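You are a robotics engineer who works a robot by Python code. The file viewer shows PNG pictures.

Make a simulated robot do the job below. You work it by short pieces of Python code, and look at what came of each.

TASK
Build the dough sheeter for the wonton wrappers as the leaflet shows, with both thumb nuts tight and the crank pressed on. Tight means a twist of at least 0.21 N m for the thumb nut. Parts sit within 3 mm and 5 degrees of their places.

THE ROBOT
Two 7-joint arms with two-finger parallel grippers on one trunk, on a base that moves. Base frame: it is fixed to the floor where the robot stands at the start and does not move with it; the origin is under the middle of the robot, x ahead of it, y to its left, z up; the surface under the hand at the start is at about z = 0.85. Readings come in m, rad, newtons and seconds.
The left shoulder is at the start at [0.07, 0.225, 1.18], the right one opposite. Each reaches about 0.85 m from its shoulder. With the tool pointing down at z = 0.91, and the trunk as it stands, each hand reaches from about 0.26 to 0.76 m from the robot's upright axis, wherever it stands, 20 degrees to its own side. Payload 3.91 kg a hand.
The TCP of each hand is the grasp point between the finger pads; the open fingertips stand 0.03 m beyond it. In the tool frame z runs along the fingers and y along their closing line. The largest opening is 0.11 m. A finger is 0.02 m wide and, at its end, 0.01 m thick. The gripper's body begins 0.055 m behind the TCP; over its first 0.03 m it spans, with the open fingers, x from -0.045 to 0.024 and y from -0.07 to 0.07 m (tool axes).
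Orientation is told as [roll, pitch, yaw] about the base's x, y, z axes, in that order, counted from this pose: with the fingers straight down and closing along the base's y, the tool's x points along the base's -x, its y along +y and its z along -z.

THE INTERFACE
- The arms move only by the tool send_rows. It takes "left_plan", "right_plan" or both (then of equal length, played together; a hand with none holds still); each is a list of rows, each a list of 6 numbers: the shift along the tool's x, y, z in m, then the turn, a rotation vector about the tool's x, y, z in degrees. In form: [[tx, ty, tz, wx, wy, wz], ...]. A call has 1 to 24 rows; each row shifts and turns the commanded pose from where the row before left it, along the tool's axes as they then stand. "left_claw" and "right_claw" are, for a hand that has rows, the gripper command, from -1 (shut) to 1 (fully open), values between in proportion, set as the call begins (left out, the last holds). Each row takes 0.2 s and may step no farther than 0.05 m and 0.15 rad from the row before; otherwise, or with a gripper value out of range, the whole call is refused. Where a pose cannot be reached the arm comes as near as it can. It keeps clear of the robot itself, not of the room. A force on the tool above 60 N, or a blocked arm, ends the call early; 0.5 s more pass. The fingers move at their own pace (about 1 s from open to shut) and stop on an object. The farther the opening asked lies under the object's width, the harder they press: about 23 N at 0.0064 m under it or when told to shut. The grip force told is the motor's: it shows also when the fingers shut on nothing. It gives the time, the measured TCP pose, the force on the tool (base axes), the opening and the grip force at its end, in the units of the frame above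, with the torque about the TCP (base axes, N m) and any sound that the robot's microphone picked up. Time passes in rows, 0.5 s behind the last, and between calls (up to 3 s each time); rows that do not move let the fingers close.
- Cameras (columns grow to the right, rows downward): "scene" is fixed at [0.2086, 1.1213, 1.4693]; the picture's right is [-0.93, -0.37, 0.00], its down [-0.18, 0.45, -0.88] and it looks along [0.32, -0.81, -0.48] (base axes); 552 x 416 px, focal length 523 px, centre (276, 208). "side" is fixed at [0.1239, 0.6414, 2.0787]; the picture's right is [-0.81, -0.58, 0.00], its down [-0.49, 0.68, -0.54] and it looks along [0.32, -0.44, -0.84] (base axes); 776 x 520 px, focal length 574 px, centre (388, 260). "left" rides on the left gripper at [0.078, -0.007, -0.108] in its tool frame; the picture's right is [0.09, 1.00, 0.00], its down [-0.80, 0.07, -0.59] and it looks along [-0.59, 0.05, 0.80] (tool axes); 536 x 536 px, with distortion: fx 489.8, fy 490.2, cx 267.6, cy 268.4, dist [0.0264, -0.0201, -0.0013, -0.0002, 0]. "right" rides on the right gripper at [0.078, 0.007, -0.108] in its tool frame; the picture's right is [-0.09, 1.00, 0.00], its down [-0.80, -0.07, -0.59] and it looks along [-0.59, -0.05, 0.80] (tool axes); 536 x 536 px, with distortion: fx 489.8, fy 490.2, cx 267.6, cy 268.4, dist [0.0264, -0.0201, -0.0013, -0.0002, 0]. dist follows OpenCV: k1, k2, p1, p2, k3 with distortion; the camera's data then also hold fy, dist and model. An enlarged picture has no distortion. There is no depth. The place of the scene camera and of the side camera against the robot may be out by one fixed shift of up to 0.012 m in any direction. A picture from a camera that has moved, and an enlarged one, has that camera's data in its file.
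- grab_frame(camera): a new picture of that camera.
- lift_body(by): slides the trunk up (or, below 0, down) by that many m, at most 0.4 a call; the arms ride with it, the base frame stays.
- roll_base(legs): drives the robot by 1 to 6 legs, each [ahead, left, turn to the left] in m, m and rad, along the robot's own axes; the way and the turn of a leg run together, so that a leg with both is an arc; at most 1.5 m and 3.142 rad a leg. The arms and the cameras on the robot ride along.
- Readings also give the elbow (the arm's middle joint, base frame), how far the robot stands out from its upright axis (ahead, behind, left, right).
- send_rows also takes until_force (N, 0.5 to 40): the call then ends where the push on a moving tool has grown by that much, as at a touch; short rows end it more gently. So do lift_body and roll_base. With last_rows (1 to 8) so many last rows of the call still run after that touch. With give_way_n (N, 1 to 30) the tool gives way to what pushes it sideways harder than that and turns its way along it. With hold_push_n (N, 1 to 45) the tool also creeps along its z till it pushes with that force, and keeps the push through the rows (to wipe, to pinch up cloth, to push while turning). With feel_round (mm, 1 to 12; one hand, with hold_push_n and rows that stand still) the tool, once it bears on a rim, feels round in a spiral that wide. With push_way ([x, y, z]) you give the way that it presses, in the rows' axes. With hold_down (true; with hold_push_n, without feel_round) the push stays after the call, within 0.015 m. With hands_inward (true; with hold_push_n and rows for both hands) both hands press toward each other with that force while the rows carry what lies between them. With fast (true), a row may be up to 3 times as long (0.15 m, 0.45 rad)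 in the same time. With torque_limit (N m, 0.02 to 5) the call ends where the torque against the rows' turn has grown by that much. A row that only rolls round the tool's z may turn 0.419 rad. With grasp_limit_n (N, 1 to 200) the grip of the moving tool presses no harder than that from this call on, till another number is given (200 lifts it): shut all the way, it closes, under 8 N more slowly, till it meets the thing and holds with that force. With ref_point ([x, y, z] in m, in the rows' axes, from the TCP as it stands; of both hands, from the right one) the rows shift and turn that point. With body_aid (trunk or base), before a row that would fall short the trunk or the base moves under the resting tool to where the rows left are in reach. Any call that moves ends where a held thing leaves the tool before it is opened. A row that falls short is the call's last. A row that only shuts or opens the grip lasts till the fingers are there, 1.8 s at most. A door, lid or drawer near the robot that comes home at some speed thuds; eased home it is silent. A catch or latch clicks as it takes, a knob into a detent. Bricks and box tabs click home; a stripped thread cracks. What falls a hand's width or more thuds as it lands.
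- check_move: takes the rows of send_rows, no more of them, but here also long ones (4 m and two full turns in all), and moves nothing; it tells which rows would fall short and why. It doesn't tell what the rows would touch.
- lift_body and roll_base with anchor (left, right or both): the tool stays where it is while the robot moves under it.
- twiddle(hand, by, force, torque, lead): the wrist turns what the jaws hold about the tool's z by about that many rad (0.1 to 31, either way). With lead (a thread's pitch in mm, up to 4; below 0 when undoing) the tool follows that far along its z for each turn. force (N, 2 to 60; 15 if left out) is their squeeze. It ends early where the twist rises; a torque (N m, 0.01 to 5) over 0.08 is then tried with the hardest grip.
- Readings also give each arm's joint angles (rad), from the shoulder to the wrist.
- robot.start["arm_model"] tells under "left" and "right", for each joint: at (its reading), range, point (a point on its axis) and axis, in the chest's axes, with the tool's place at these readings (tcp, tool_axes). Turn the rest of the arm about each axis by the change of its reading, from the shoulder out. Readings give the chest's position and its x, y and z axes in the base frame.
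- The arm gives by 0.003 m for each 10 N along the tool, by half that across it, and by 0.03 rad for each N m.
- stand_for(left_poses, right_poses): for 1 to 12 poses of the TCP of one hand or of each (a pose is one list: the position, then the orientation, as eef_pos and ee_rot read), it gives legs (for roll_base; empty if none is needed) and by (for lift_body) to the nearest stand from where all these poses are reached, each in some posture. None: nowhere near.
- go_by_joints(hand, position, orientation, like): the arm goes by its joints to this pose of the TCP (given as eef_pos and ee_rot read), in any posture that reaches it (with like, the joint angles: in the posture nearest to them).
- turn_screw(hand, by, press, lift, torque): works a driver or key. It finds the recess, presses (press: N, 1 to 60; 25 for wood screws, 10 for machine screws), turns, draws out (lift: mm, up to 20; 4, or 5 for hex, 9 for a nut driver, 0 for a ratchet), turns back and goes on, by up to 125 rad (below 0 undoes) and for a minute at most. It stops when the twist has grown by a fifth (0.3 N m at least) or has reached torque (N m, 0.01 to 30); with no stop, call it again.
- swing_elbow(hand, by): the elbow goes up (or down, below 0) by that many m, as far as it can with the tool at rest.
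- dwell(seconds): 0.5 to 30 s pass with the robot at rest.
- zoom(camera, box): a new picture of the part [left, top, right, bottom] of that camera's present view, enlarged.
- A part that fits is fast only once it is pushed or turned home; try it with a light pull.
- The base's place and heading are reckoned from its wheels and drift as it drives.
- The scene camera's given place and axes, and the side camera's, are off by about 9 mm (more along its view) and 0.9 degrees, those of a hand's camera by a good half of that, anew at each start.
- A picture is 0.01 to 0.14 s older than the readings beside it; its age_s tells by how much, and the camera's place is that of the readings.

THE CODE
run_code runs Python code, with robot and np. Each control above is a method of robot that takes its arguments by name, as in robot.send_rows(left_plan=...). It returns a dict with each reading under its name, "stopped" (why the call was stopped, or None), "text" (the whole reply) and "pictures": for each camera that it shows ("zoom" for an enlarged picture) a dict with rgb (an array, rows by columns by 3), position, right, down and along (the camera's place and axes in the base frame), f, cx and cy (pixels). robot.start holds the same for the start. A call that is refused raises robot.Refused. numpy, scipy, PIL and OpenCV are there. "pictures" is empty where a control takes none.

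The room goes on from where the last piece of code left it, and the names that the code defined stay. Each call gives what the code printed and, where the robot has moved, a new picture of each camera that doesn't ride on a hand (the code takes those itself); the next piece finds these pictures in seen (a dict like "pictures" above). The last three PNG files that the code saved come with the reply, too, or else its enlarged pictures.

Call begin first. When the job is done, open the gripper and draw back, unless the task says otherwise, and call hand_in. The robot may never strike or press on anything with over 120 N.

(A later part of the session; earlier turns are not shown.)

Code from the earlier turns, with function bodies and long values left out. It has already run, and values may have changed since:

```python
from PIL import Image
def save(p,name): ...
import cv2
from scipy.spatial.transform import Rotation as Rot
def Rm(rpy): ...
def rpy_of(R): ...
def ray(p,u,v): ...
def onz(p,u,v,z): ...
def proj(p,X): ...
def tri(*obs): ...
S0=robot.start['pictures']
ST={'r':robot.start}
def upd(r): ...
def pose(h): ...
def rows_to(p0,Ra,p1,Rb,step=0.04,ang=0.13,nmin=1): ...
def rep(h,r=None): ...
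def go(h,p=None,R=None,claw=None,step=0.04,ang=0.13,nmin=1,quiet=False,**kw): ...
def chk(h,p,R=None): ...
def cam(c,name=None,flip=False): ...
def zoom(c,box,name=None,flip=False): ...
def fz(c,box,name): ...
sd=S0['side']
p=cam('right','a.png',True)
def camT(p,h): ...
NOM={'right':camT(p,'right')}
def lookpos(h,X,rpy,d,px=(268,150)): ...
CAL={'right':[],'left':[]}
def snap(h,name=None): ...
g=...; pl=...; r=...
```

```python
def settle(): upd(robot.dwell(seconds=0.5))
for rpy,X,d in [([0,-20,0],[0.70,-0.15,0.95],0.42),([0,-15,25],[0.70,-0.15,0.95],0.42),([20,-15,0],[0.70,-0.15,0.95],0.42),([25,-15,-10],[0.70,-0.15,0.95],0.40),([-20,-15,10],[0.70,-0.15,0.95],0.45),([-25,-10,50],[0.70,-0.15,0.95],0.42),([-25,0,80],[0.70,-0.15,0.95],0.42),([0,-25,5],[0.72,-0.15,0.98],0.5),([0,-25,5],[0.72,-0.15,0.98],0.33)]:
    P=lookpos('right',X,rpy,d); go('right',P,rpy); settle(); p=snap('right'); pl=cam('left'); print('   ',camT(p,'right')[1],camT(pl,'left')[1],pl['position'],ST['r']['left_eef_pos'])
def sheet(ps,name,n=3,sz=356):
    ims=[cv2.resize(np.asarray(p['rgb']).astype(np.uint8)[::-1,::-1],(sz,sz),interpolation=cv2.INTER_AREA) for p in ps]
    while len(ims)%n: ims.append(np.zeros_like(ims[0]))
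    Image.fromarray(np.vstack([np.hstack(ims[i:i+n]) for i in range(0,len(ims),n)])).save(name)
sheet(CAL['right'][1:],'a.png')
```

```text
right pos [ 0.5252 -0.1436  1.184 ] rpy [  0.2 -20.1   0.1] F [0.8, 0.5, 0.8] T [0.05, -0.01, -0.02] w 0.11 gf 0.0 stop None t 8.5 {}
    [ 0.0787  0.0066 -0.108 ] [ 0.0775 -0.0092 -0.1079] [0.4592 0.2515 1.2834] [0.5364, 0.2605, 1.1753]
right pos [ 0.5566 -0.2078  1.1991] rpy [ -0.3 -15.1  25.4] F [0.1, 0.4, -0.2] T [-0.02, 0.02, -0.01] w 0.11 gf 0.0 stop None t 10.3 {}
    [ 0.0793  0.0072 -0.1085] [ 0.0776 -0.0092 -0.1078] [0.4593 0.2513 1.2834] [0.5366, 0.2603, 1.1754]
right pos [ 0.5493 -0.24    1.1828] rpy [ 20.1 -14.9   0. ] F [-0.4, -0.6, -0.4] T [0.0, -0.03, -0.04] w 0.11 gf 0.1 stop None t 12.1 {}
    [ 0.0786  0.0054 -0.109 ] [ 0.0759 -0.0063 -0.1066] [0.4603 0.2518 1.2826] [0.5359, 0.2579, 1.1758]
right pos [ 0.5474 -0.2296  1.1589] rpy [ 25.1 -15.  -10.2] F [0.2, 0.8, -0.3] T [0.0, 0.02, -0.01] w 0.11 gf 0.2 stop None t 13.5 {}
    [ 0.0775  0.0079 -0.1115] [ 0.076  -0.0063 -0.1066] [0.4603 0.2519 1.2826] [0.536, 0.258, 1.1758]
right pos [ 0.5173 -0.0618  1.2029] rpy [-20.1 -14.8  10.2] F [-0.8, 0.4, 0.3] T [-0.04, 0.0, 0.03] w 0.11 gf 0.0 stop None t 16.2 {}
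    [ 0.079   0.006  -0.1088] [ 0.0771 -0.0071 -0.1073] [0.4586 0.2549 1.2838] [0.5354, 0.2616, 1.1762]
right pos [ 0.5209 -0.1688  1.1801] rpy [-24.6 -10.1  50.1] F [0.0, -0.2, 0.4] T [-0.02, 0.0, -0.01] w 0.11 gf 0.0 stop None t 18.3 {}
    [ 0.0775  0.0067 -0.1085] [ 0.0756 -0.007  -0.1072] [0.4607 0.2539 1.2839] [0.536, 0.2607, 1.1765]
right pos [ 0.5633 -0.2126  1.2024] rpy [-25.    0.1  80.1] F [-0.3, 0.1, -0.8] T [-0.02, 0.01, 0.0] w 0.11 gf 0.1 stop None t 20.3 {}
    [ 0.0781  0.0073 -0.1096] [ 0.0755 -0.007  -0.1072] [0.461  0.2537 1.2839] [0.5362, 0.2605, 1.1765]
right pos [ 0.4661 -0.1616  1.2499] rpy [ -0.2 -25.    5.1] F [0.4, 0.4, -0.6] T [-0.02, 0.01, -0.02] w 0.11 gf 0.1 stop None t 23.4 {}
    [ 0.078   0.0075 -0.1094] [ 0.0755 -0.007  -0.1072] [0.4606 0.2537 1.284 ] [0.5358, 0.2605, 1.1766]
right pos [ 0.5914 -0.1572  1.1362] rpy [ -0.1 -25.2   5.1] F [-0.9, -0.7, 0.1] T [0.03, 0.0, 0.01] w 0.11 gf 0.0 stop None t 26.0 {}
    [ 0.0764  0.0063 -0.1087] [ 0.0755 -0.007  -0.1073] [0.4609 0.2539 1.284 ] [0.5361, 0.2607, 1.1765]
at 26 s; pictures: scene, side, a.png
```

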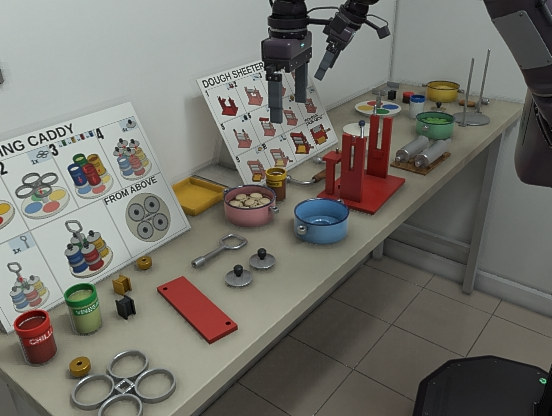

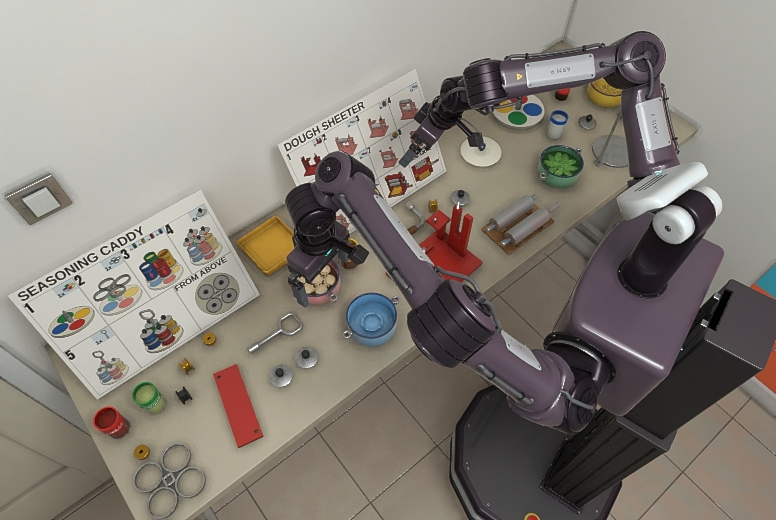

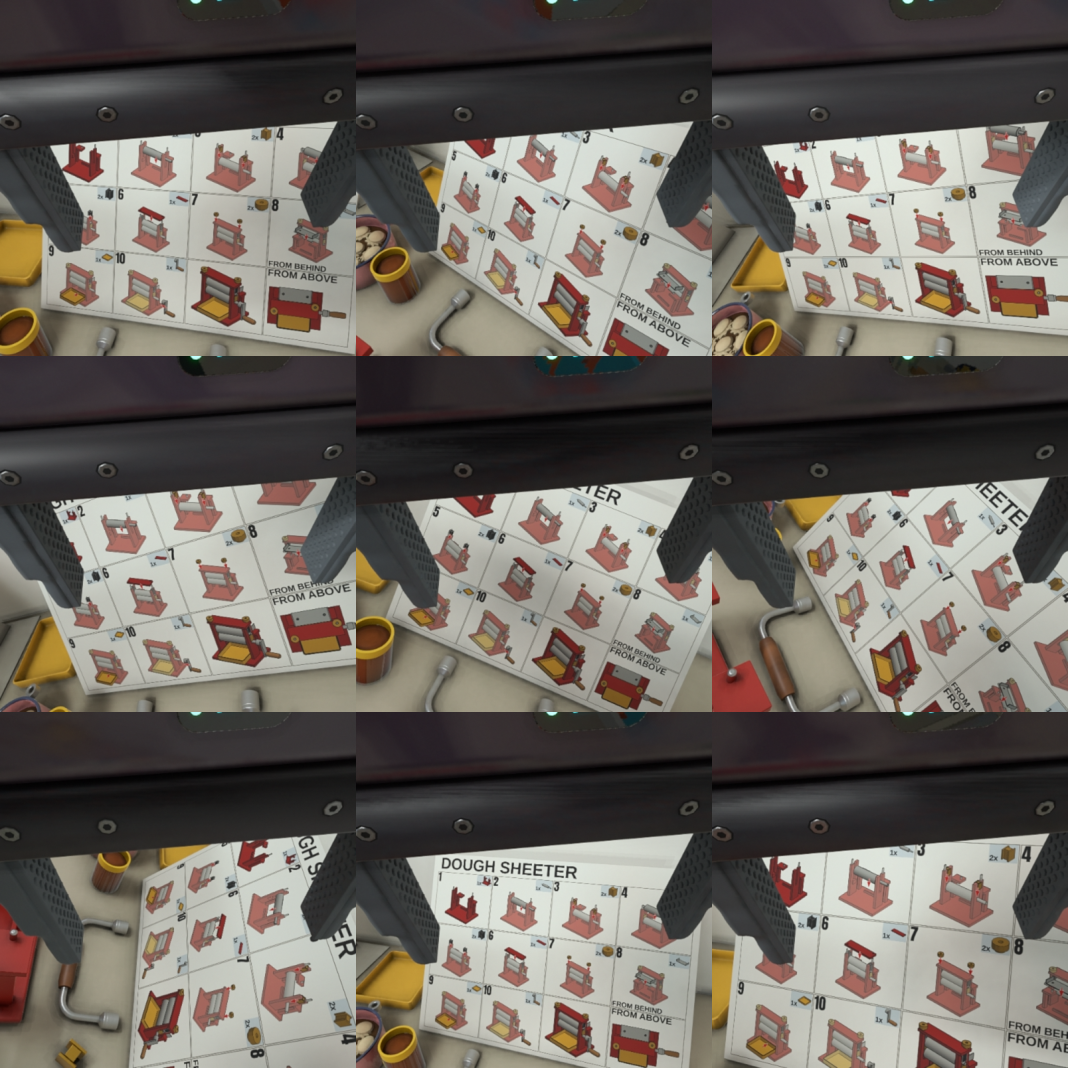

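```python
from scipy.optimize import least_squares
KK=np.array([[489.8,0,267.6],[0,490.2,268.4],[0,0,1]]);DD=np.array([0.0264,-0.0201,-0.0013,-0.0002,0])
def gmask(h):
    m=np.zeros((536,536),np.uint8)
    pts=np.array([[0,0],[536,0],[536,185],[470,150],[405,150],[405,205],[450,305],[45,340],[90,245],[85,185],[0,185]]) if h=='right' else np.array([[0,0],[536,0],[536,180],[455,178],[435,240],[485,350],[25,330],[95,210],[90,145],[45,145],[0,190]])
    cv2.fillPoly(m,[pts.astype(np.int32)],255); return m
def feats(p,h):
    g=cv2.cvtColor(np.asarray(p['rgb']).astype(np.uint8),cv2.COLOR_RGB2GRAY)
    g2=cv2.resize(g,None,fx=2,fy=2,interpolation=cv2.INTER_CUBIC)
    k,d=cv2.SIFT_create(contrastThreshold=0.02,enable_precise_upscale=True).detectAndCompute(g2,cv2.resize(gmask(h),None,fx=2,fy=2))
    uv=(np.array([q.pt for q in k])+0.5)/2-0.5
    n=cv2.undistortPoints(uv[:,None],KK,DD)[:,0]
    return n,d
def homs(ps,h,ref):
    F=[feats(p,h) for p in ps]; out=[]
    for i in range(len(ps)):
        for j in range(i+1,len(ps)):
            m=cv2.BFMatcher().knnMatch(F[i][1],F[j][1],k=2)
            m=[a for a,b in m if a.distance<0.75*b.distance]
            if len(m)<25: continue
            A=F[i][0][[a.queryIdx for a in m]];B=F[j][0][[a.trainIdx for a in m]]
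            H,inl=cv2.findHomography(A,B,cv2.RANSAC,1.0/490)
            if H is None or inl.sum()<25: continue
            inl=inl[:,0]>0; A=A[inl];B=B[inl]
            s=np.random.RandomState(0).permutation(len(A))[:80]
            out.append((i,j,A[s],B[s]))
    return out
ps=CAL['right'][1:]
M=homs(ps,'right',0); print([(i,j,len(A)) for i,j,A,B in M])
def campose(p,src,h):
    if src=='cam': return np.column_stack([p['right'],p['down'],p['along']]),np.array(p['position'])
    P,R=p['tcp']; C,t=NOM[h]; return R@C,P+R@t
def solve(ps,M,src,h,free=0):
    base=[campose(p,src,h) for p in ps]
    def res(x):
        dR=Rot.from_rotvec(x[:3]).as_matrix()
        cs=[(C@dR,o+C@x[3:6]) for C,o in base]
        if free: cs=[(C@Rot.from_rotvec(x[9+6*i:12+6*i]).as_matrix(),o+x[12+6*i:15+6*i]) for i,(C,o) in enumerate(cs)]
        n=x[6:9]; rr=[]
        for i,j,A,B in M:
            C,o=cs[i]; d=np.c_[A,np.ones(len(A))]@C.T
            X=o+d*((1-n@o)/(d@n))[:,None]
            C,o=cs[j]; c=(X-o)@C
            rr.append(((c[:,:2]/c[:,2:]-B)*490).ravel()/3)
        if free: rr.append(x[9:]/np.tile([free]*3+[free*0.5]*3,len(ps))*0.3)
        return np.concatenate(rr)
    x0=np.r_[np.zeros(6),np.array([0.9,-0.23,-0.42])/0.27,np.zeros(6*len(ps) if free else 0)]
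    s=least_squares(res,x0,x_scale='jac',loss='soft_l1',f_scale=0.3)
    print(src,'rot deg',np.degrees(s.x[:3]),'t mm',s.x[3:6]*1000,'n',s.x[6:9]/np.linalg.norm(s.x[6:9]),1/np.linalg.norm(s.x[6:9]),'rms px',3*np.sqrt(np.mean(s.fun**2)))
    if free: print((s.x[9:].reshape(-1,6)*1000).round(2))
    return s.x
xa=solve(ps,M,'cam','right'); xb=solve(ps,M,'tcp','right'); xc=solve(ps,M,'cam','right',0.002)
```

```text
[(0, 1, 80), (0, 2, 80), (0, 3, 80), (0, 4, 80), (0, 5, 80), (0, 6, 80), (0, 7, 80), (0, 8, 80), (1, 2, 80), (1, 3, 80), (1, 4, 80), (1, 5, 80), (1, 6, 80), (1, 7, 80), (1, 8, 80), (2, 3, 80), (2, 4, 80), (2, 5, 80), (2, 6, 80), (2, 7, 80), (2, 8, 80), (3, 4, 80), (3, 5, 80), (3, 6, 80), (3, 7, 80), (3, 8, 80), (4, 5, 80), (4, 6, 80), (4, 7, 80), (4, 8, 80), (5, 6, 80), (5, 7, 80), (5, 8, 80), (6, 7, 80), (6, 8, 80), (7, 8, 80)]
cam rot deg [-0.1089  0.3052  0.9983] t mm [  8.1226   4.4386 -11.3935] n [ 0.8353 -0.2297 -0.4995] 0.15878653589905758 rms px 0.783415419007452
tcp rot deg [0.278  0.4967 0.3995] t mm [8.5089 4.973  0.9088] n [ 0.8338 -0.2347 -0.4997] 0.15817011698071626 rms px 1.3733325227499642
cam rot deg [-0.1969  0.3912  0.9991] t mm [ 7.1226  2.4299 -6.8871] n [ 0.8351 -0.2322 -0.4987] 0.15968171719015806 rms px 0.26928575812143296
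[[-0.3  -1.62 -0.47 -0.37  0.1   0.48]
 [-0.49  0.04  0.29  0.03 -0.4   0.42]
 [-1.79 -0.1   0.06 -0.13  0.58  0.49]
 [ 0.31  0.05 -0.26  0.65  0.17 -0.82]
 [-0.28 -0.83  0.45  0.3   0.23  0.06]
 [ 0.12  0.78 -0.41 -0.83 -0.15  0.24]
 [ 0.24  0.2  -0.62  0.33  0.25 -0.74]
 [ 0.94  0.64  1.15 -0.17 -0.54 -0.41]
 [ 0.98  0.52 -0.08  0.11 -0.25  0.05]]
at 26 s; pictures: none, as the robot has not moved
```

```python
go('right',[0.50,-0.135,1.18],[0,-20,0])
def claw(h,c,n=1,**kw):
    r=upd(robot.send_rows(**{h+'_plan':[[0]*6]*n,h+'_claw':c},**kw)); rep(h,r); return r
FING={'right':[],'left':[]}
for c in [1,0.3,-0.4,-1]:
    claw('right',c,4); p=cam('right'); p['w']=ST['r']['right_grip_width']; p['tcp']=pose('right'); FING['right'].append(p)
def overlay(p,pts,name=None,sc=2,box=None,flip=True,lines=None,col=(0,255,0)):
    a=np.asarray(p['rgb']).astype(np.uint8)
    a=cv2.resize(a,None,fx=sc,fy=sc,interpolation=cv2.INTER_CUBIC)
    f=lambda X:(proj(p,X)+0.5)*sc-0.5
    for X in pts:
        u=f(X); cv2.circle(a,(int(round(u[0]*16)),int(round(u[1]*16))),32,col,-1,cv2.LINE_AA,4)
    for A,B in (lines or []):
        u=f(A);v=f(B); cv2.line(a,tuple(int(round(x*16)) for x in u),tuple(int(round(x*16)) for x in v),col,1,cv2.LINE_AA,4)
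    if box: a=a[int(box[1]*sc):int(box[3]*sc),int(box[0]*sc):int(box[2]*sc)]
    if flip: a=a[::-1,::-1]
    if name: Image.fromarray(np.ascontiguousarray(a)).save(name)
    return a
ims=[]
for p in FING['right']:
    C,o=campose(p,'cam','right'); Cn,tn=NOM['right']; R=C@Cn.T; P=o-R@tn; w=p['w']
    L=[]
    for s in (-1,1):
        q=[P+R@np.array(v) for v in [(0.01,s*w/2,0),(0.01,s*w/2,0.03),(-0.01,s*w/2,0.03),(-0.01,s*w/2,0)]]
        L+=[(q[0],q[1]),(q[1],q[2]),(q[2],q[3]),(q[3],q[0])]
    ims.append(overlay(p,[],lines=L,box=[0,120,536,340],flip=False))
Image.fromarray(np.vstack(ims[:2])).save('a.png');Image.fromarray(np.vstack(ims[2:])).save('b.png')
```

```text
right pos [ 0.4994 -0.1344  1.1839] rpy [  0.2 -20.3  -0.1] F [-0.6, -0.5, 0.7] T [0.03, 0.01, 0.01] w 0.11 gf 0.0 stop None t 27.4 {}
right pos [ 0.5005 -0.1348  1.1831] rpy [  0.3 -20.1  -0.1] F [0.6, 0.0, -0.7] T [0.01, 0.01, -0.04] w 0.11 gf 0.0 stop None t 28.9 {}
right pos [ 0.5008 -0.1349  1.1835] rpy [  0.3 -20.1  -0.1] F [-0.7, 1.0, 1.7] T [-0.02, 0.02, 0.06] w 0.0722 gf 0.1 stop None t 30.5 {}
right pos [ 0.5003 -0.1347  1.1832] rpy [  0.2 -20.1  -0.1] F [-0.5, -0.2, -0.4] T [-0.02, -0.01, 0.02] w 0.0326 gf 0.0 stop None t 32.1 {}
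right pos [ 0.5007 -0.1348  1.1826] rpy [  0.2 -20.1  -0.1] F [-0.3, 0.2, -1.2] T [0.01, 0.01, 0.01] w 0.0003 gf 18.3 stop None t 33.7 {}
at 34 s; pictures: scene, side, a.png, b.png
```

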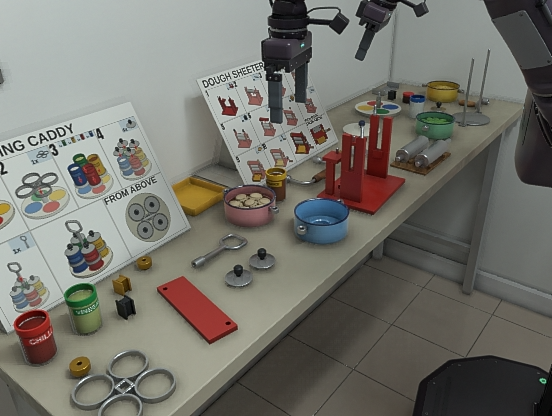

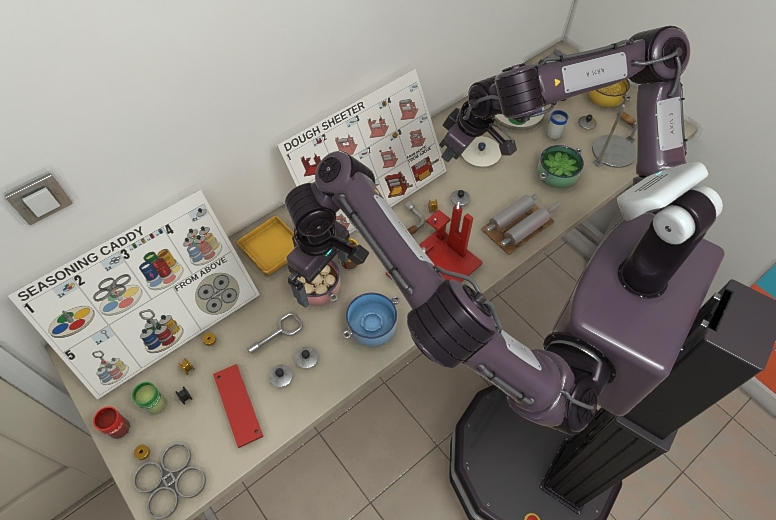

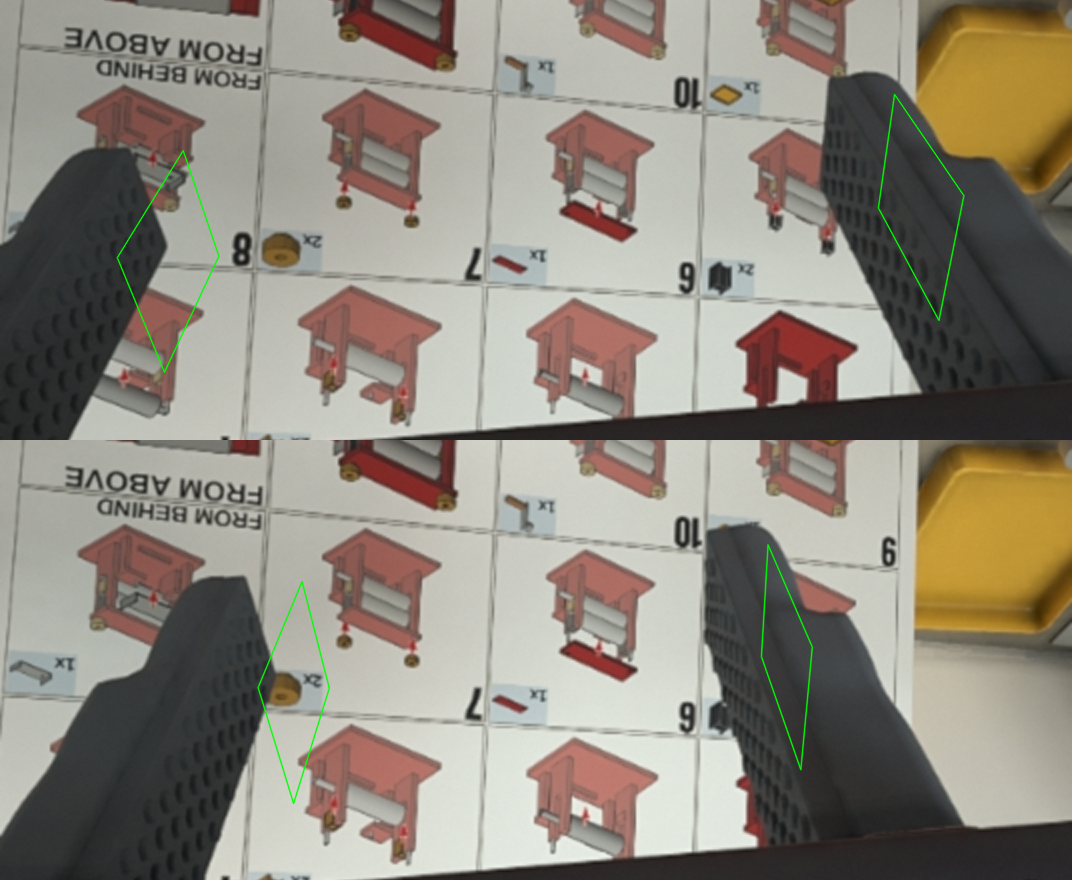

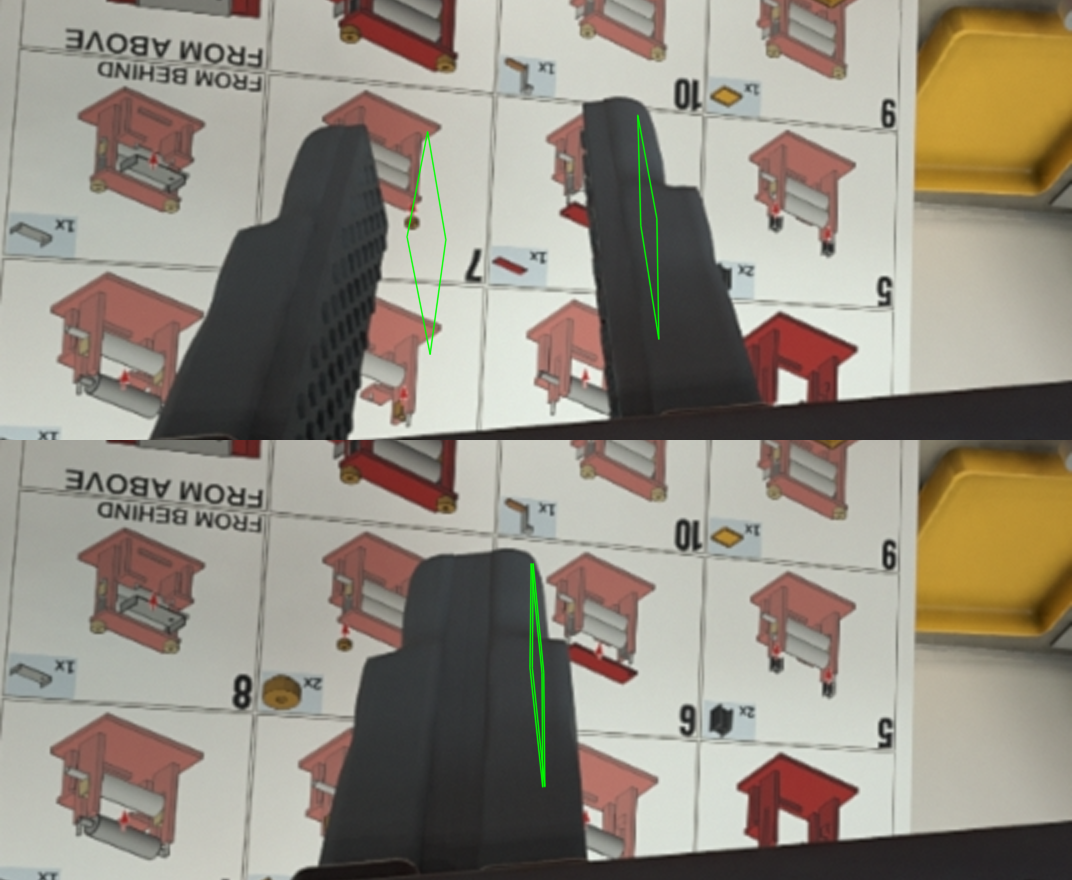

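```python
def cv(u,v,r0=120): return ((u+0.5)/2-0.5,(v+0.5)/2-0.5+r0)
FO={'right':[(0.110,-1,1,cv(131,149)),(0.110,-1,-1,cv(167,246)),(0.110,1,1,cv(830,76)),(0.110,1,-1,cv(821,185)),
 (0.0722,-1,1,cv(245,136)),(0.0722,-1,-1,cv(274,230)),(0.0722,1,1,cv(708,90)),(0.0722,1,-1,cv(705,195)),
 (0.0326,-1,1,cv(366,124)),(0.0326,-1,-1,cv(387,220)),(0.0326,1,1,cv(583,104))]}
# mean nominal mount from all snaps
def meanmount(h):
    Cs=[];ts=[]
    for p in CAL[h]:
        P,R=p['tcp']; C,o=campose(p,'cam',h); Cs.append(R.T@C); ts.append(R.T@(o-P))
    return Rot.from_matrix(np.array(Cs)).mean().as_matrix(),np.mean(ts,0),np.std(ts,0)
print(meanmount('right'))
NOM['right']=(meanmount('right')[0],np.array([0.078,0.007,-0.108]))
def solve2(ps,M,src,h,free=0.001,wf=1.0,n0=np.array([0.8353,-0.23,-0.5])/0.159):
    base=[campose(p,src,h) for p in ps]; Cn,tn=NOM[h]
    fo=FO[h]; fn=cv2.undistortPoints(np.array([f[3] for f in fo],float)[:,None],KK,DD)[:,0]
    def res(x):
        dR=Rot.from_rotvec(x[:3]).as_matrix()
        cs=[(C@dR,o+C@x[3:6]) for C,o in base]
        cs=[(C@Rot.from_rotvec(x[12+6*i:15+6*i]).as_matrix(),o+x[15+6*i:18+6*i]) for i,(C,o) in enumerate(cs)]
        n=x[6:9]; rr=[]
        for i,j,A,B in M:
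            C,o=cs[i]; d=np.c_[A,np.ones(len(A))]@C.T
            X=o+d*((1-n@o)/(d@n))[:,None]
            C,o=cs[j]; c=(X-o)@C
            rr.append(((c[:,:2]/c[:,2:]-B)*490).ravel()/0.3/3)
        rr.append(x[12:]/np.tile([free]*3+[free*0.6]*3,len(ps)))
        a,b,dl=x[9:12]
        X=np.array([[sx*a,sy*(w/2+dl),b] for w,sy,sx,_ in fo]); c=(X-(tn+Cn@x[3:6]))@(Cn@dR)
        rf=((c[:,:2]/c[:,2:]-fn)*490).ravel()
        rr.append(rf*wf); rr.append([(a-0.0095)/0.001,(b-0.0295)/0.001,dl/0.0005])
        res.rf=rf
        return np.concatenate(rr)
    x0=np.r_[np.zeros(6),n0,0.01,0.03,0,np.zeros(6*len(ps))]
    s=least_squares(res,x0,x_scale='jac')
    cov=np.linalg.inv(s.jac.T@s.jac); res(s.x)
    print(src,'rot deg',np.degrees(s.x[:3]),'t mm',s.x[3:6]*1000,'fing',s.x[9:12]*1000,'sd',np.degrees(np.sqrt(np.diag(cov))[:3]),np.sqrt(np.diag(cov))[3:6]*1000,'cost',s.cost)
    print('pose dev',np.sqrt(np.mean((s.x[12:].reshape(-1,6)*1000)**2,0)),'finger res',res.rf.round(1))
    return s.x
xa=solve2(ps,M,'cam','right'); xb=solve2(ps,M,'tcp','right')
```

```text
(array([[-0.0878, -0.8014, -0.5917],
       [ 0.9961, -0.0707, -0.0521],
       [-0.0001, -0.594 ,  0.8045]]), array([ 0.0781,  0.0068, -0.109 ]), array([0.0008, 0.0007, 0.001 ]))
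cam rot deg [-0.2006  0.3882  1.0304] t mm [ 7.2967  2.3895 -4.643 ] fing [ 9.3696 29.9135  1.0265] sd [0.0489 0.0616 0.0999] [0.1984 0.4912 1.063 ] cost 278.7720825520611
pose dev [0.6548 0.4559 0.4815 0.4258 0.3165 0.5155] finger res [-0.7 -1.1  0.1 -1.3 -0.4  1.3 -0.5 -1.1 -0.1 -0.   0.5  1.8 -0.1  0.5  0.9 -0.7  0.3  0.2  0.8  1.6 -0.3 -0.3]
tcp rot deg [-0.163   0.3999  1.1506] t mm [ 7.2044  2.5347 -4.0613] fing [ 9.3182 29.7535  0.8664] sd [0.0488 0.0616 0.0998] [0.1976 0.4911 1.0592] cost 284.6780233011115
pose dev [0.593  0.9708 0.6331 0.5042 0.3719 0.6309] finger res [-1.1 -0.7 -0.1 -1.  -0.3  0.9 -0.3 -1.6 -0.1  0.2  0.5  1.9 -0.3  0.2  0.9 -1.1  0.5  0.2  1.1  1.6 -0.7 -0.4]
at 34 s; pictures: none, as the robot has not moved
```

```python
COR={'right':(Rot.from_rotvec(np.radians([-0.19,0.39,1.07])).as_matrix(),np.array([7.25,2.45,-4.4])/1000)}
go('right',[0.40,-0.38,1.15],[0,10,0],claw=1)
views=[([-20,-20,-25],[0.72,-0.10,0.96],0.42),([-25,-10,-55],[0.72,-0.10,0.96],0.42),([0,-20,-10],[0.72,-0.10,0.96],0.42),([0,-25,-10],[0.72,-0.10,0.98],0.33),([-25,-15,5],[0.72,-0.10,0.96],0.42),([20,-5,-60],[0.72,-0.10,0.96],0.42),([20,0,-85],[0.72,-0.10,0.96],0.42),([0,-22,-25],[0.72,-0.10,0.98],0.5),([-25,-15,-20],[0.72,-0.10,0.96],0.36)]
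for rpy,X,d in views:
    P=lookpos('left',X,rpy,d); print(rpy,P); chk('left',P,rpy)
```

```text
right pos [ 0.433  -0.3008  1.158 ] rpy [0.1 0.2 0.3] F [0.0, 0.6, 0.2] T [-0.03, 0.0, 0.03] w 0.1094 gf 0.2 stop None t 35.3 {}
[-20, -20, -25] [0.6034 0.0538 1.1789]
every row is in reach
[-25, -10, -55] [0.7387 0.07   1.1965]
left hand would fall short: row 1, 2, 3, 4 (row 1: joint 3, 5 at its end (1 is at the shoulder); short by 0.013 m and 0.052 rad; no clear posture reaches the last pose from here; it does with the base 0.2 m ahead and 0.0 to the left; with body_aid the robot looks for a place from which the rows are in reach)
[0, -20, -10] [ 0.5459 -0.075   1.1929]
every row is in reach
[0, -25, -10] [ 0.5928 -0.08    1.1363]
every row is in reach
[-25, -15, 5] [ 0.5621 -0.0006  1.1844]
every row is in reach
[20, -5, -60] [ 0.5789 -0.0569  1.2118]
left hand would fall short: row 5 (row 5: the arm would meet the robot's body; short by 0.052 m and 0.175 rad; the last pose is in reach with the trunk moved by 0.1 m; with body_aid the robot looks for a place from which the rows are in reach)
[20, 0, -85] [ 0.6122 -0.0236  1.2202]
left hand would fall short: row 6 (row 6: the arm would meet the robot's body; short by 0.023 m and 0.122 rad; the last pose is in reach with the trunk moved by 0.05 m; with body_aid the robot looks for a place from which the rows are in reach)
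[0, -22, -25] [ 0.4987 -0.0062  1.2633]
every row is in reach
[-25, -15, -20] [0.6451 0.0245 1.1412]
every row is in reach
at 35 s; pictures: scene, side
```

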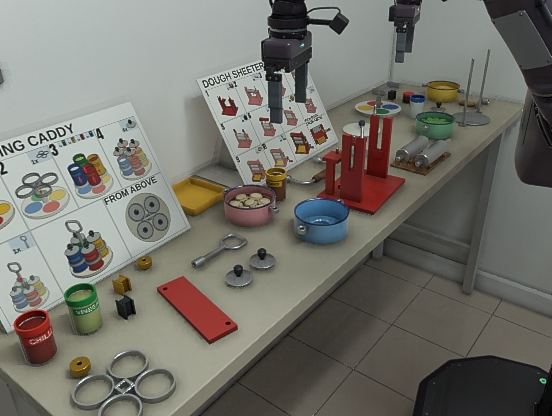

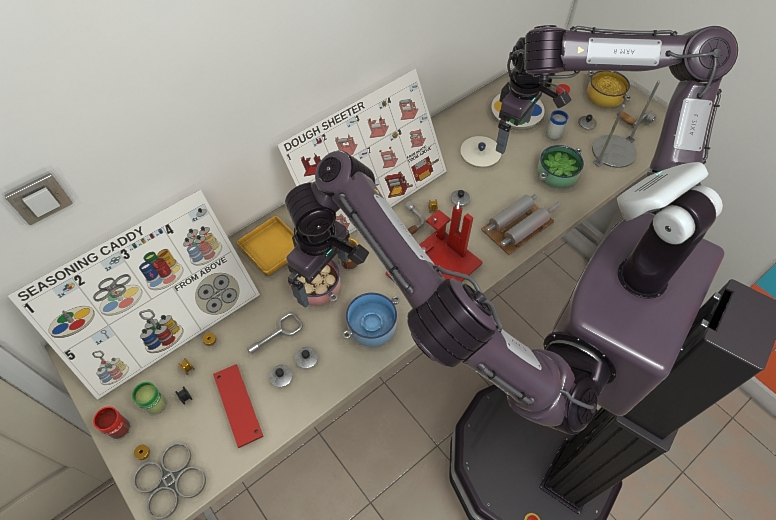

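```python
print(ST['r']['text'])
def rep(h,r=None):
    r=r or ST['r']
    print(h,'pos',np.array(r[h+'_eef_pos']),'rpy',np.degrees(r[h+'_ee_rot']).round(1),'F',r.get(h+'_mean force',r[h+'_force']),'T',r[h+'_wrist_torque'],'w',r[h+'_grip_width'],'gf',r[h+'_grip_force'],'stop',r.get('stopped'),'t',r.get('time'))
    known=('time','left_','right_','trunk travel','robot x','stands out','chest ','left joints allow','right joints allow')
    for l in r['text'].split('\n'):
        if l.strip() and not l.startswith(known): print('   !!',l)
def short(r): return 'out of reach' in r['text']
def go(h,p=None,R=None,claw=None,step=0.04,ang=0.13,nmin=1,quiet=False,**kw):
    p0,Ra=pose(h)
    p=p0 if p is None else np.array(p,float)
    R=Ra if R is None else (np.array(R) if np.array(R).shape==(3,3) else Rm(np.radians(R)))
    rows=rows_to(p0,Ra,p,R,step,ang,nmin)
    while rows:
        a={h+'_plan':rows[:24]}; rows=rows[24:]
        if claw is not None: a[h+'_claw']=claw
        r=upd(robot.send_rows(**a,**kw))
        if r['stopped'] or short(r): break
    if not quiet or r['stopped'] or short(r): rep(h,r)
    return r
views=[([-20,-20,-25],[0.72,-0.10,0.96],0.42),([-25,-15,-20],[0.72,-0.10,0.96],0.37),([-25,-15,5],[0.72,-0.10,0.96],0.42),([-25,-10,25],[0.72,-0.10,0.96],0.42),([0,-20,-10],[0.72,-0.10,0.96],0.42),([0,-25,-10],[0.72,-0.10,0.98],0.33),([0,-22,-25],[0.72,-0.10,0.98],0.5),([10,-10,-45],[0.72,-0.10,0.96],0.42),([5,-5,-65],[0.72,-0.10,0.96],0.42)]
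for rpy,X,d in views:
    P=lookpos('left',X,rpy,d); go('left',P,rpy); settle(); p=snap('left')
sheet(CAL['left'],'a.png')
```

```text
time: 35.3
left_eef_pos: [0.5363, 0.2604, 1.1763]
left_ee_rot: [-0.001, 0.003, -0.001]
left_force: [-0.1, -0.2, -0.3]
left_wrist_torque: [-0.01, -0.02, 0.04]
left_grip_width: 0.1098
left_grip_force: 0.0
left_joint angles: [2.569, 0.363, -2.522, 1.314, -1.464, 0.976, 2.11]
left_elbow: [0.2376, 0.3204, 1.4082]
right_eef_pos: [0.433, -0.3008, 1.158]
right_ee_rot: [0.002, 0.004, 0.005]
right_force: [0.0, 0.6, 0.2]
right_wrist_torque: [-0.03, 0.0, 0.03]
right_grip_width: 0.1094
right_grip_force: 0.2
right_joint angles: [2.857, 0.703, -2.541, 1.81, -1.484, 0.833, 2.243]
right_elbow: [0.1514, -0.409, 1.3999]
right hand out of reach, approached as far as the arm can: row 5 (row 5: joint 3, 5 at its end (1 is at the shoulder); short by 0.012 m and 0.017 rad)
right joints allow a turn about the tool's z of: [0.698, -5.236]
trunk travel left (down, up): [-0.675, 0.265]
robot x, y, heading: [-0.0001, -0.0005, 0.001]
stands out: [0.588, 0.265, 0.399, 0.492]
chest position: [0.0046, -0.0008, 1.1808]
chest axes: [[1.0, 0.0, -0.0041], [0.0, 1.0, 0.0001], [0.0041, -0.0001, 1.0]]
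left pos [0.6033 0.0521 1.1777] rpy [-19.7 -20.2 -25.1] F [0.3, -0.8, 0.0] T [0.03, 0.02, 0.0] w 0.1098 gf 0.0 stop None t 37.0
left pos [0.6385 0.0309 1.1498] rpy [-24.7 -15.3 -19.9] F [-0.7, 0.5, 0.1] T [-0.03, -0.02, -0.01] w 0.1098 gf 0.0 stop None t 38.4
left pos [ 0.561  -0.0007  1.1841] rpy [-25.2 -15.1   4.8] F [0.3, 0.5, 1.1] T [-0.02, 0.02, 0.02] w 0.1098 gf 0.0 stop None t 40.9
left pos [ 0.5584 -0.0373  1.1927] rpy [-24.9 -11.2  19.3] F [-0.1, -0.2, 0.2] T [-0.03, -0.01, 0.05] w 0.1098 gf 0.2 stop None t 42.4
   !! left hand out of reach, approached as far as the arm can: row 3 (row 3: joint 5, 7 at its end (1 is at the shoulder); short by 0.016 m and 0.105 rad)
left pos [ 0.5455 -0.0732  1.1922] rpy [ -0.3 -19.9 -10. ] F [0.5, -0.2, 0.0] T [0.0, 0.03, 0.0] w 0.1098 gf 0.2 stop None t 44.4
left pos [ 0.5956 -0.0808  1.1338] rpy [  0.3 -25.1 -10.2] F [-1.3, 0.3, -0.1] T [0.0, 0.02, -0.02] w 0.1098 gf 0.0 stop None t 46.5
left pos [ 0.4946 -0.005   1.2663] rpy [ -0.2 -22.  -24.6] F [0.7, -0.2, 0.4] T [0.01, -0.01, 0.05] w 0.1098 gf 0.0 stop None t 49.1
left pos [ 0.5733 -0.0404  1.221 ] rpy [  8.5 -12.3 -41.9] F [-0.8, 0.5, 0.4] T [-0.01, 0.03, -0.01] w 0.1098 gf 0.0 stop None t 51.5
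   !! left hand out of reach, approached as far as the arm can: row 4 (row 4: the arm would meet the robot's body; short by 0.019 m and 0.07 rad)
left pos [ 0.5754 -0.0396  1.2209] rpy [  8.5 -12.4 -41.9] F [-0.8, -0.2, -0.4] T [-0.01, -0.01, 0.02] w 0.1098 gf 0.1 stop None t 52.9
   !! left hand out of reach, approached as far as the arm can: row 1 (row 1: the arm would meet the robot's body; short by 0.019 m and 0.105 rad)
at 53 s; pictures: scene, side, a.png
```

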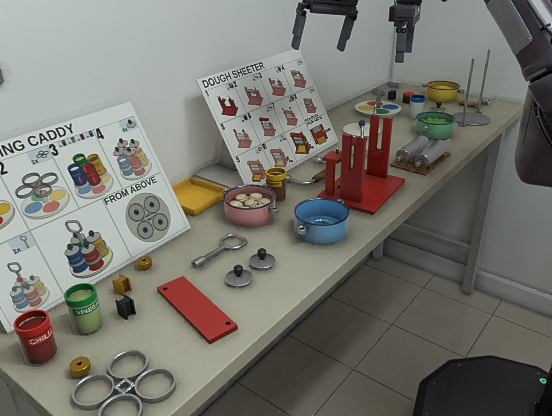

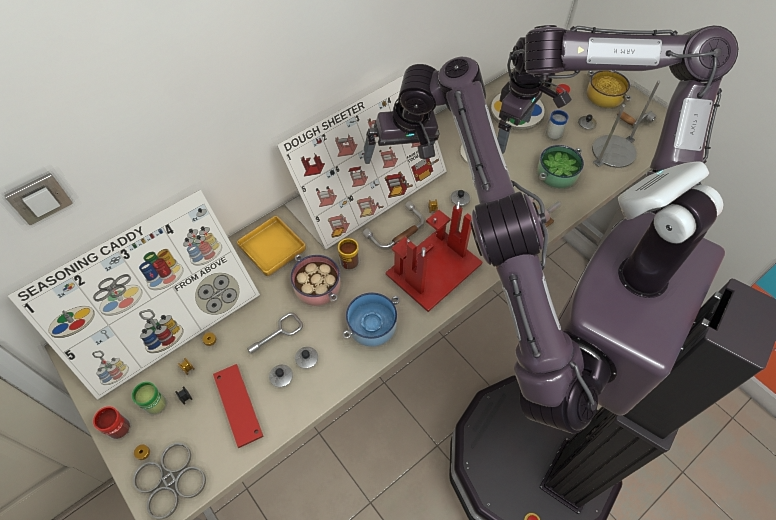

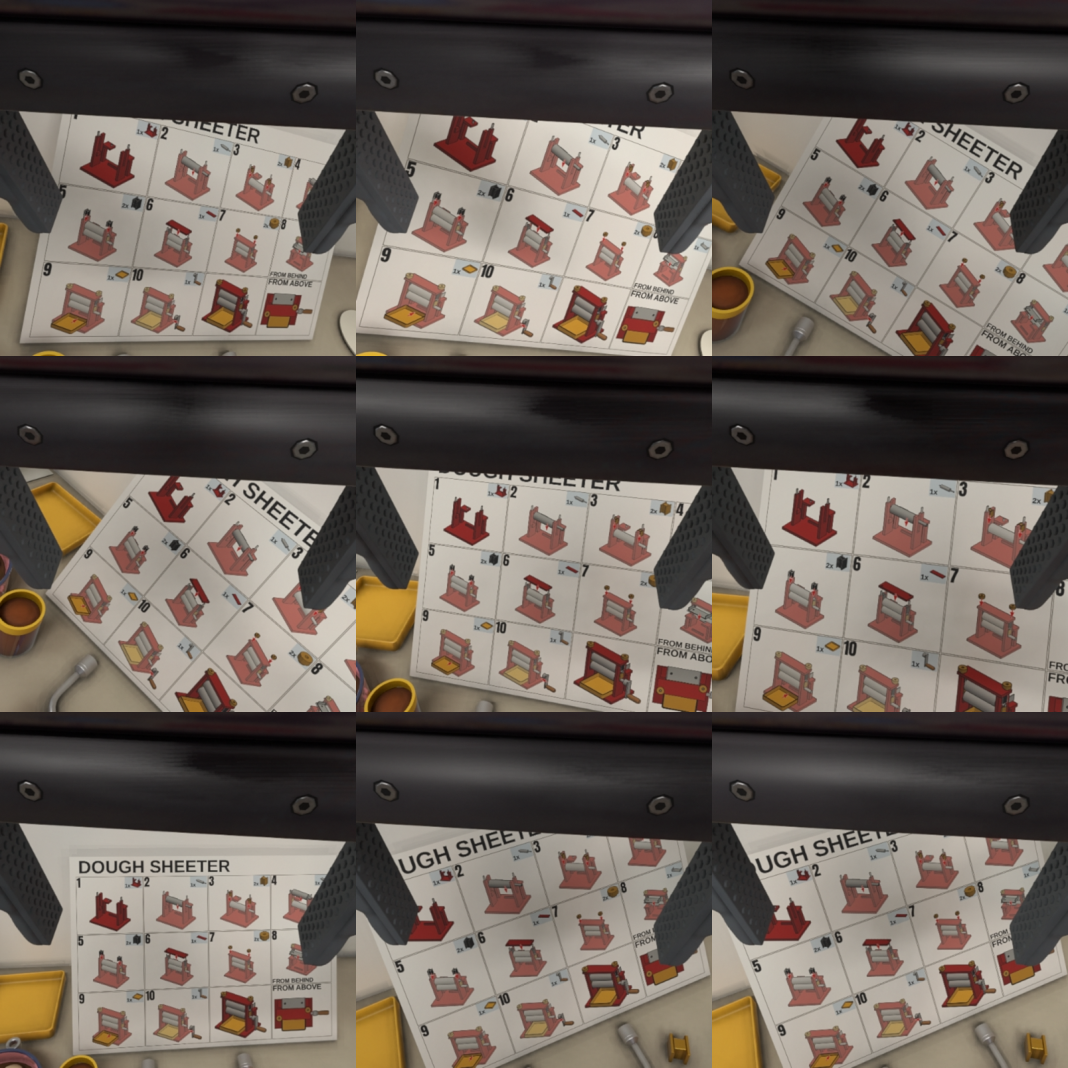

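```python
go('left',[0.57,0.0,1.19],[-5,-20,-15])
print(meanmount('left'))
NOM['left']=(meanmount('left')[0],np.array([0.078,-0.007,-0.108]))
for c in [1,0.3,-0.4,-1]:
    claw('left',c,4); p=cam('left'); p['w']=ST['r']['left_grip_width']; p['tcp']=pose('left'); FING['left'].append(p)
ims=[overlay(p,[],box=[0,120,536,340],flip=False) for p in FING['left']]
Image.fromarray(np.vstack(ims[:2])).save('a.png');Image.fromarray(np.vstack(ims[2:])).save('b.png')
claw('left',1,4)
```

```text
left pos [0.5698 0.0012 1.1904] rpy [ -4.8 -20.4 -15.2] F [0.3, -0.2, 0.4] T [-0.03, -0.04, -0.01] w 0.1098 gf 0.1 stop None t 55.4
(array([[ 0.0878, -0.8009, -0.5924],
       [ 0.9961,  0.0704,  0.0524],
       [-0.0002, -0.5947,  0.804 ]]), array([ 0.0775, -0.0068, -0.1075]), array([0.0006, 0.001 , 0.0007]))
left pos [0.5699 0.0017 1.1896] rpy [ -4.8 -20.4 -15.2] F [-0.16, 0.02, -0.16] T [0.0, 0.01, 0.0] w 0.1098 gf 0.0 stop None t 56.9
left pos [0.5696 0.0015 1.1898] rpy [ -4.9 -20.1 -15.3] F [0.06, 0.4, -0.11] T [0.01, 0.0, 0.02] w 0.0718 gf 0.2 stop None t 58.5
left pos [0.5707 0.0008 1.1905] rpy [ -4.8 -20.1 -15.1] F [0.25, -0.07, -0.14] T [0.02, -0.04, 0.04] w 0.0329 gf 0.0 stop None t 60.1
left pos [0.5694 0.0005 1.1897] rpy [ -4.7 -20.  -15.1] F [-0.03, -0.05, 0.11] T [-0.04, 0.0, 0.0] w 0.0 gf 18.4 stop None t 61.7
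left pos [0.5697 0.0005 1.1905] rpy [ -4.7 -20.1 -15.3] F [-0.13, 0.0, 0.03] T [-0.01, 0.0, 0.0] w 0.1096 gf 0.0 stop None t 63.9
at 64 s; pictures: scene, side, a.png, b.png
```

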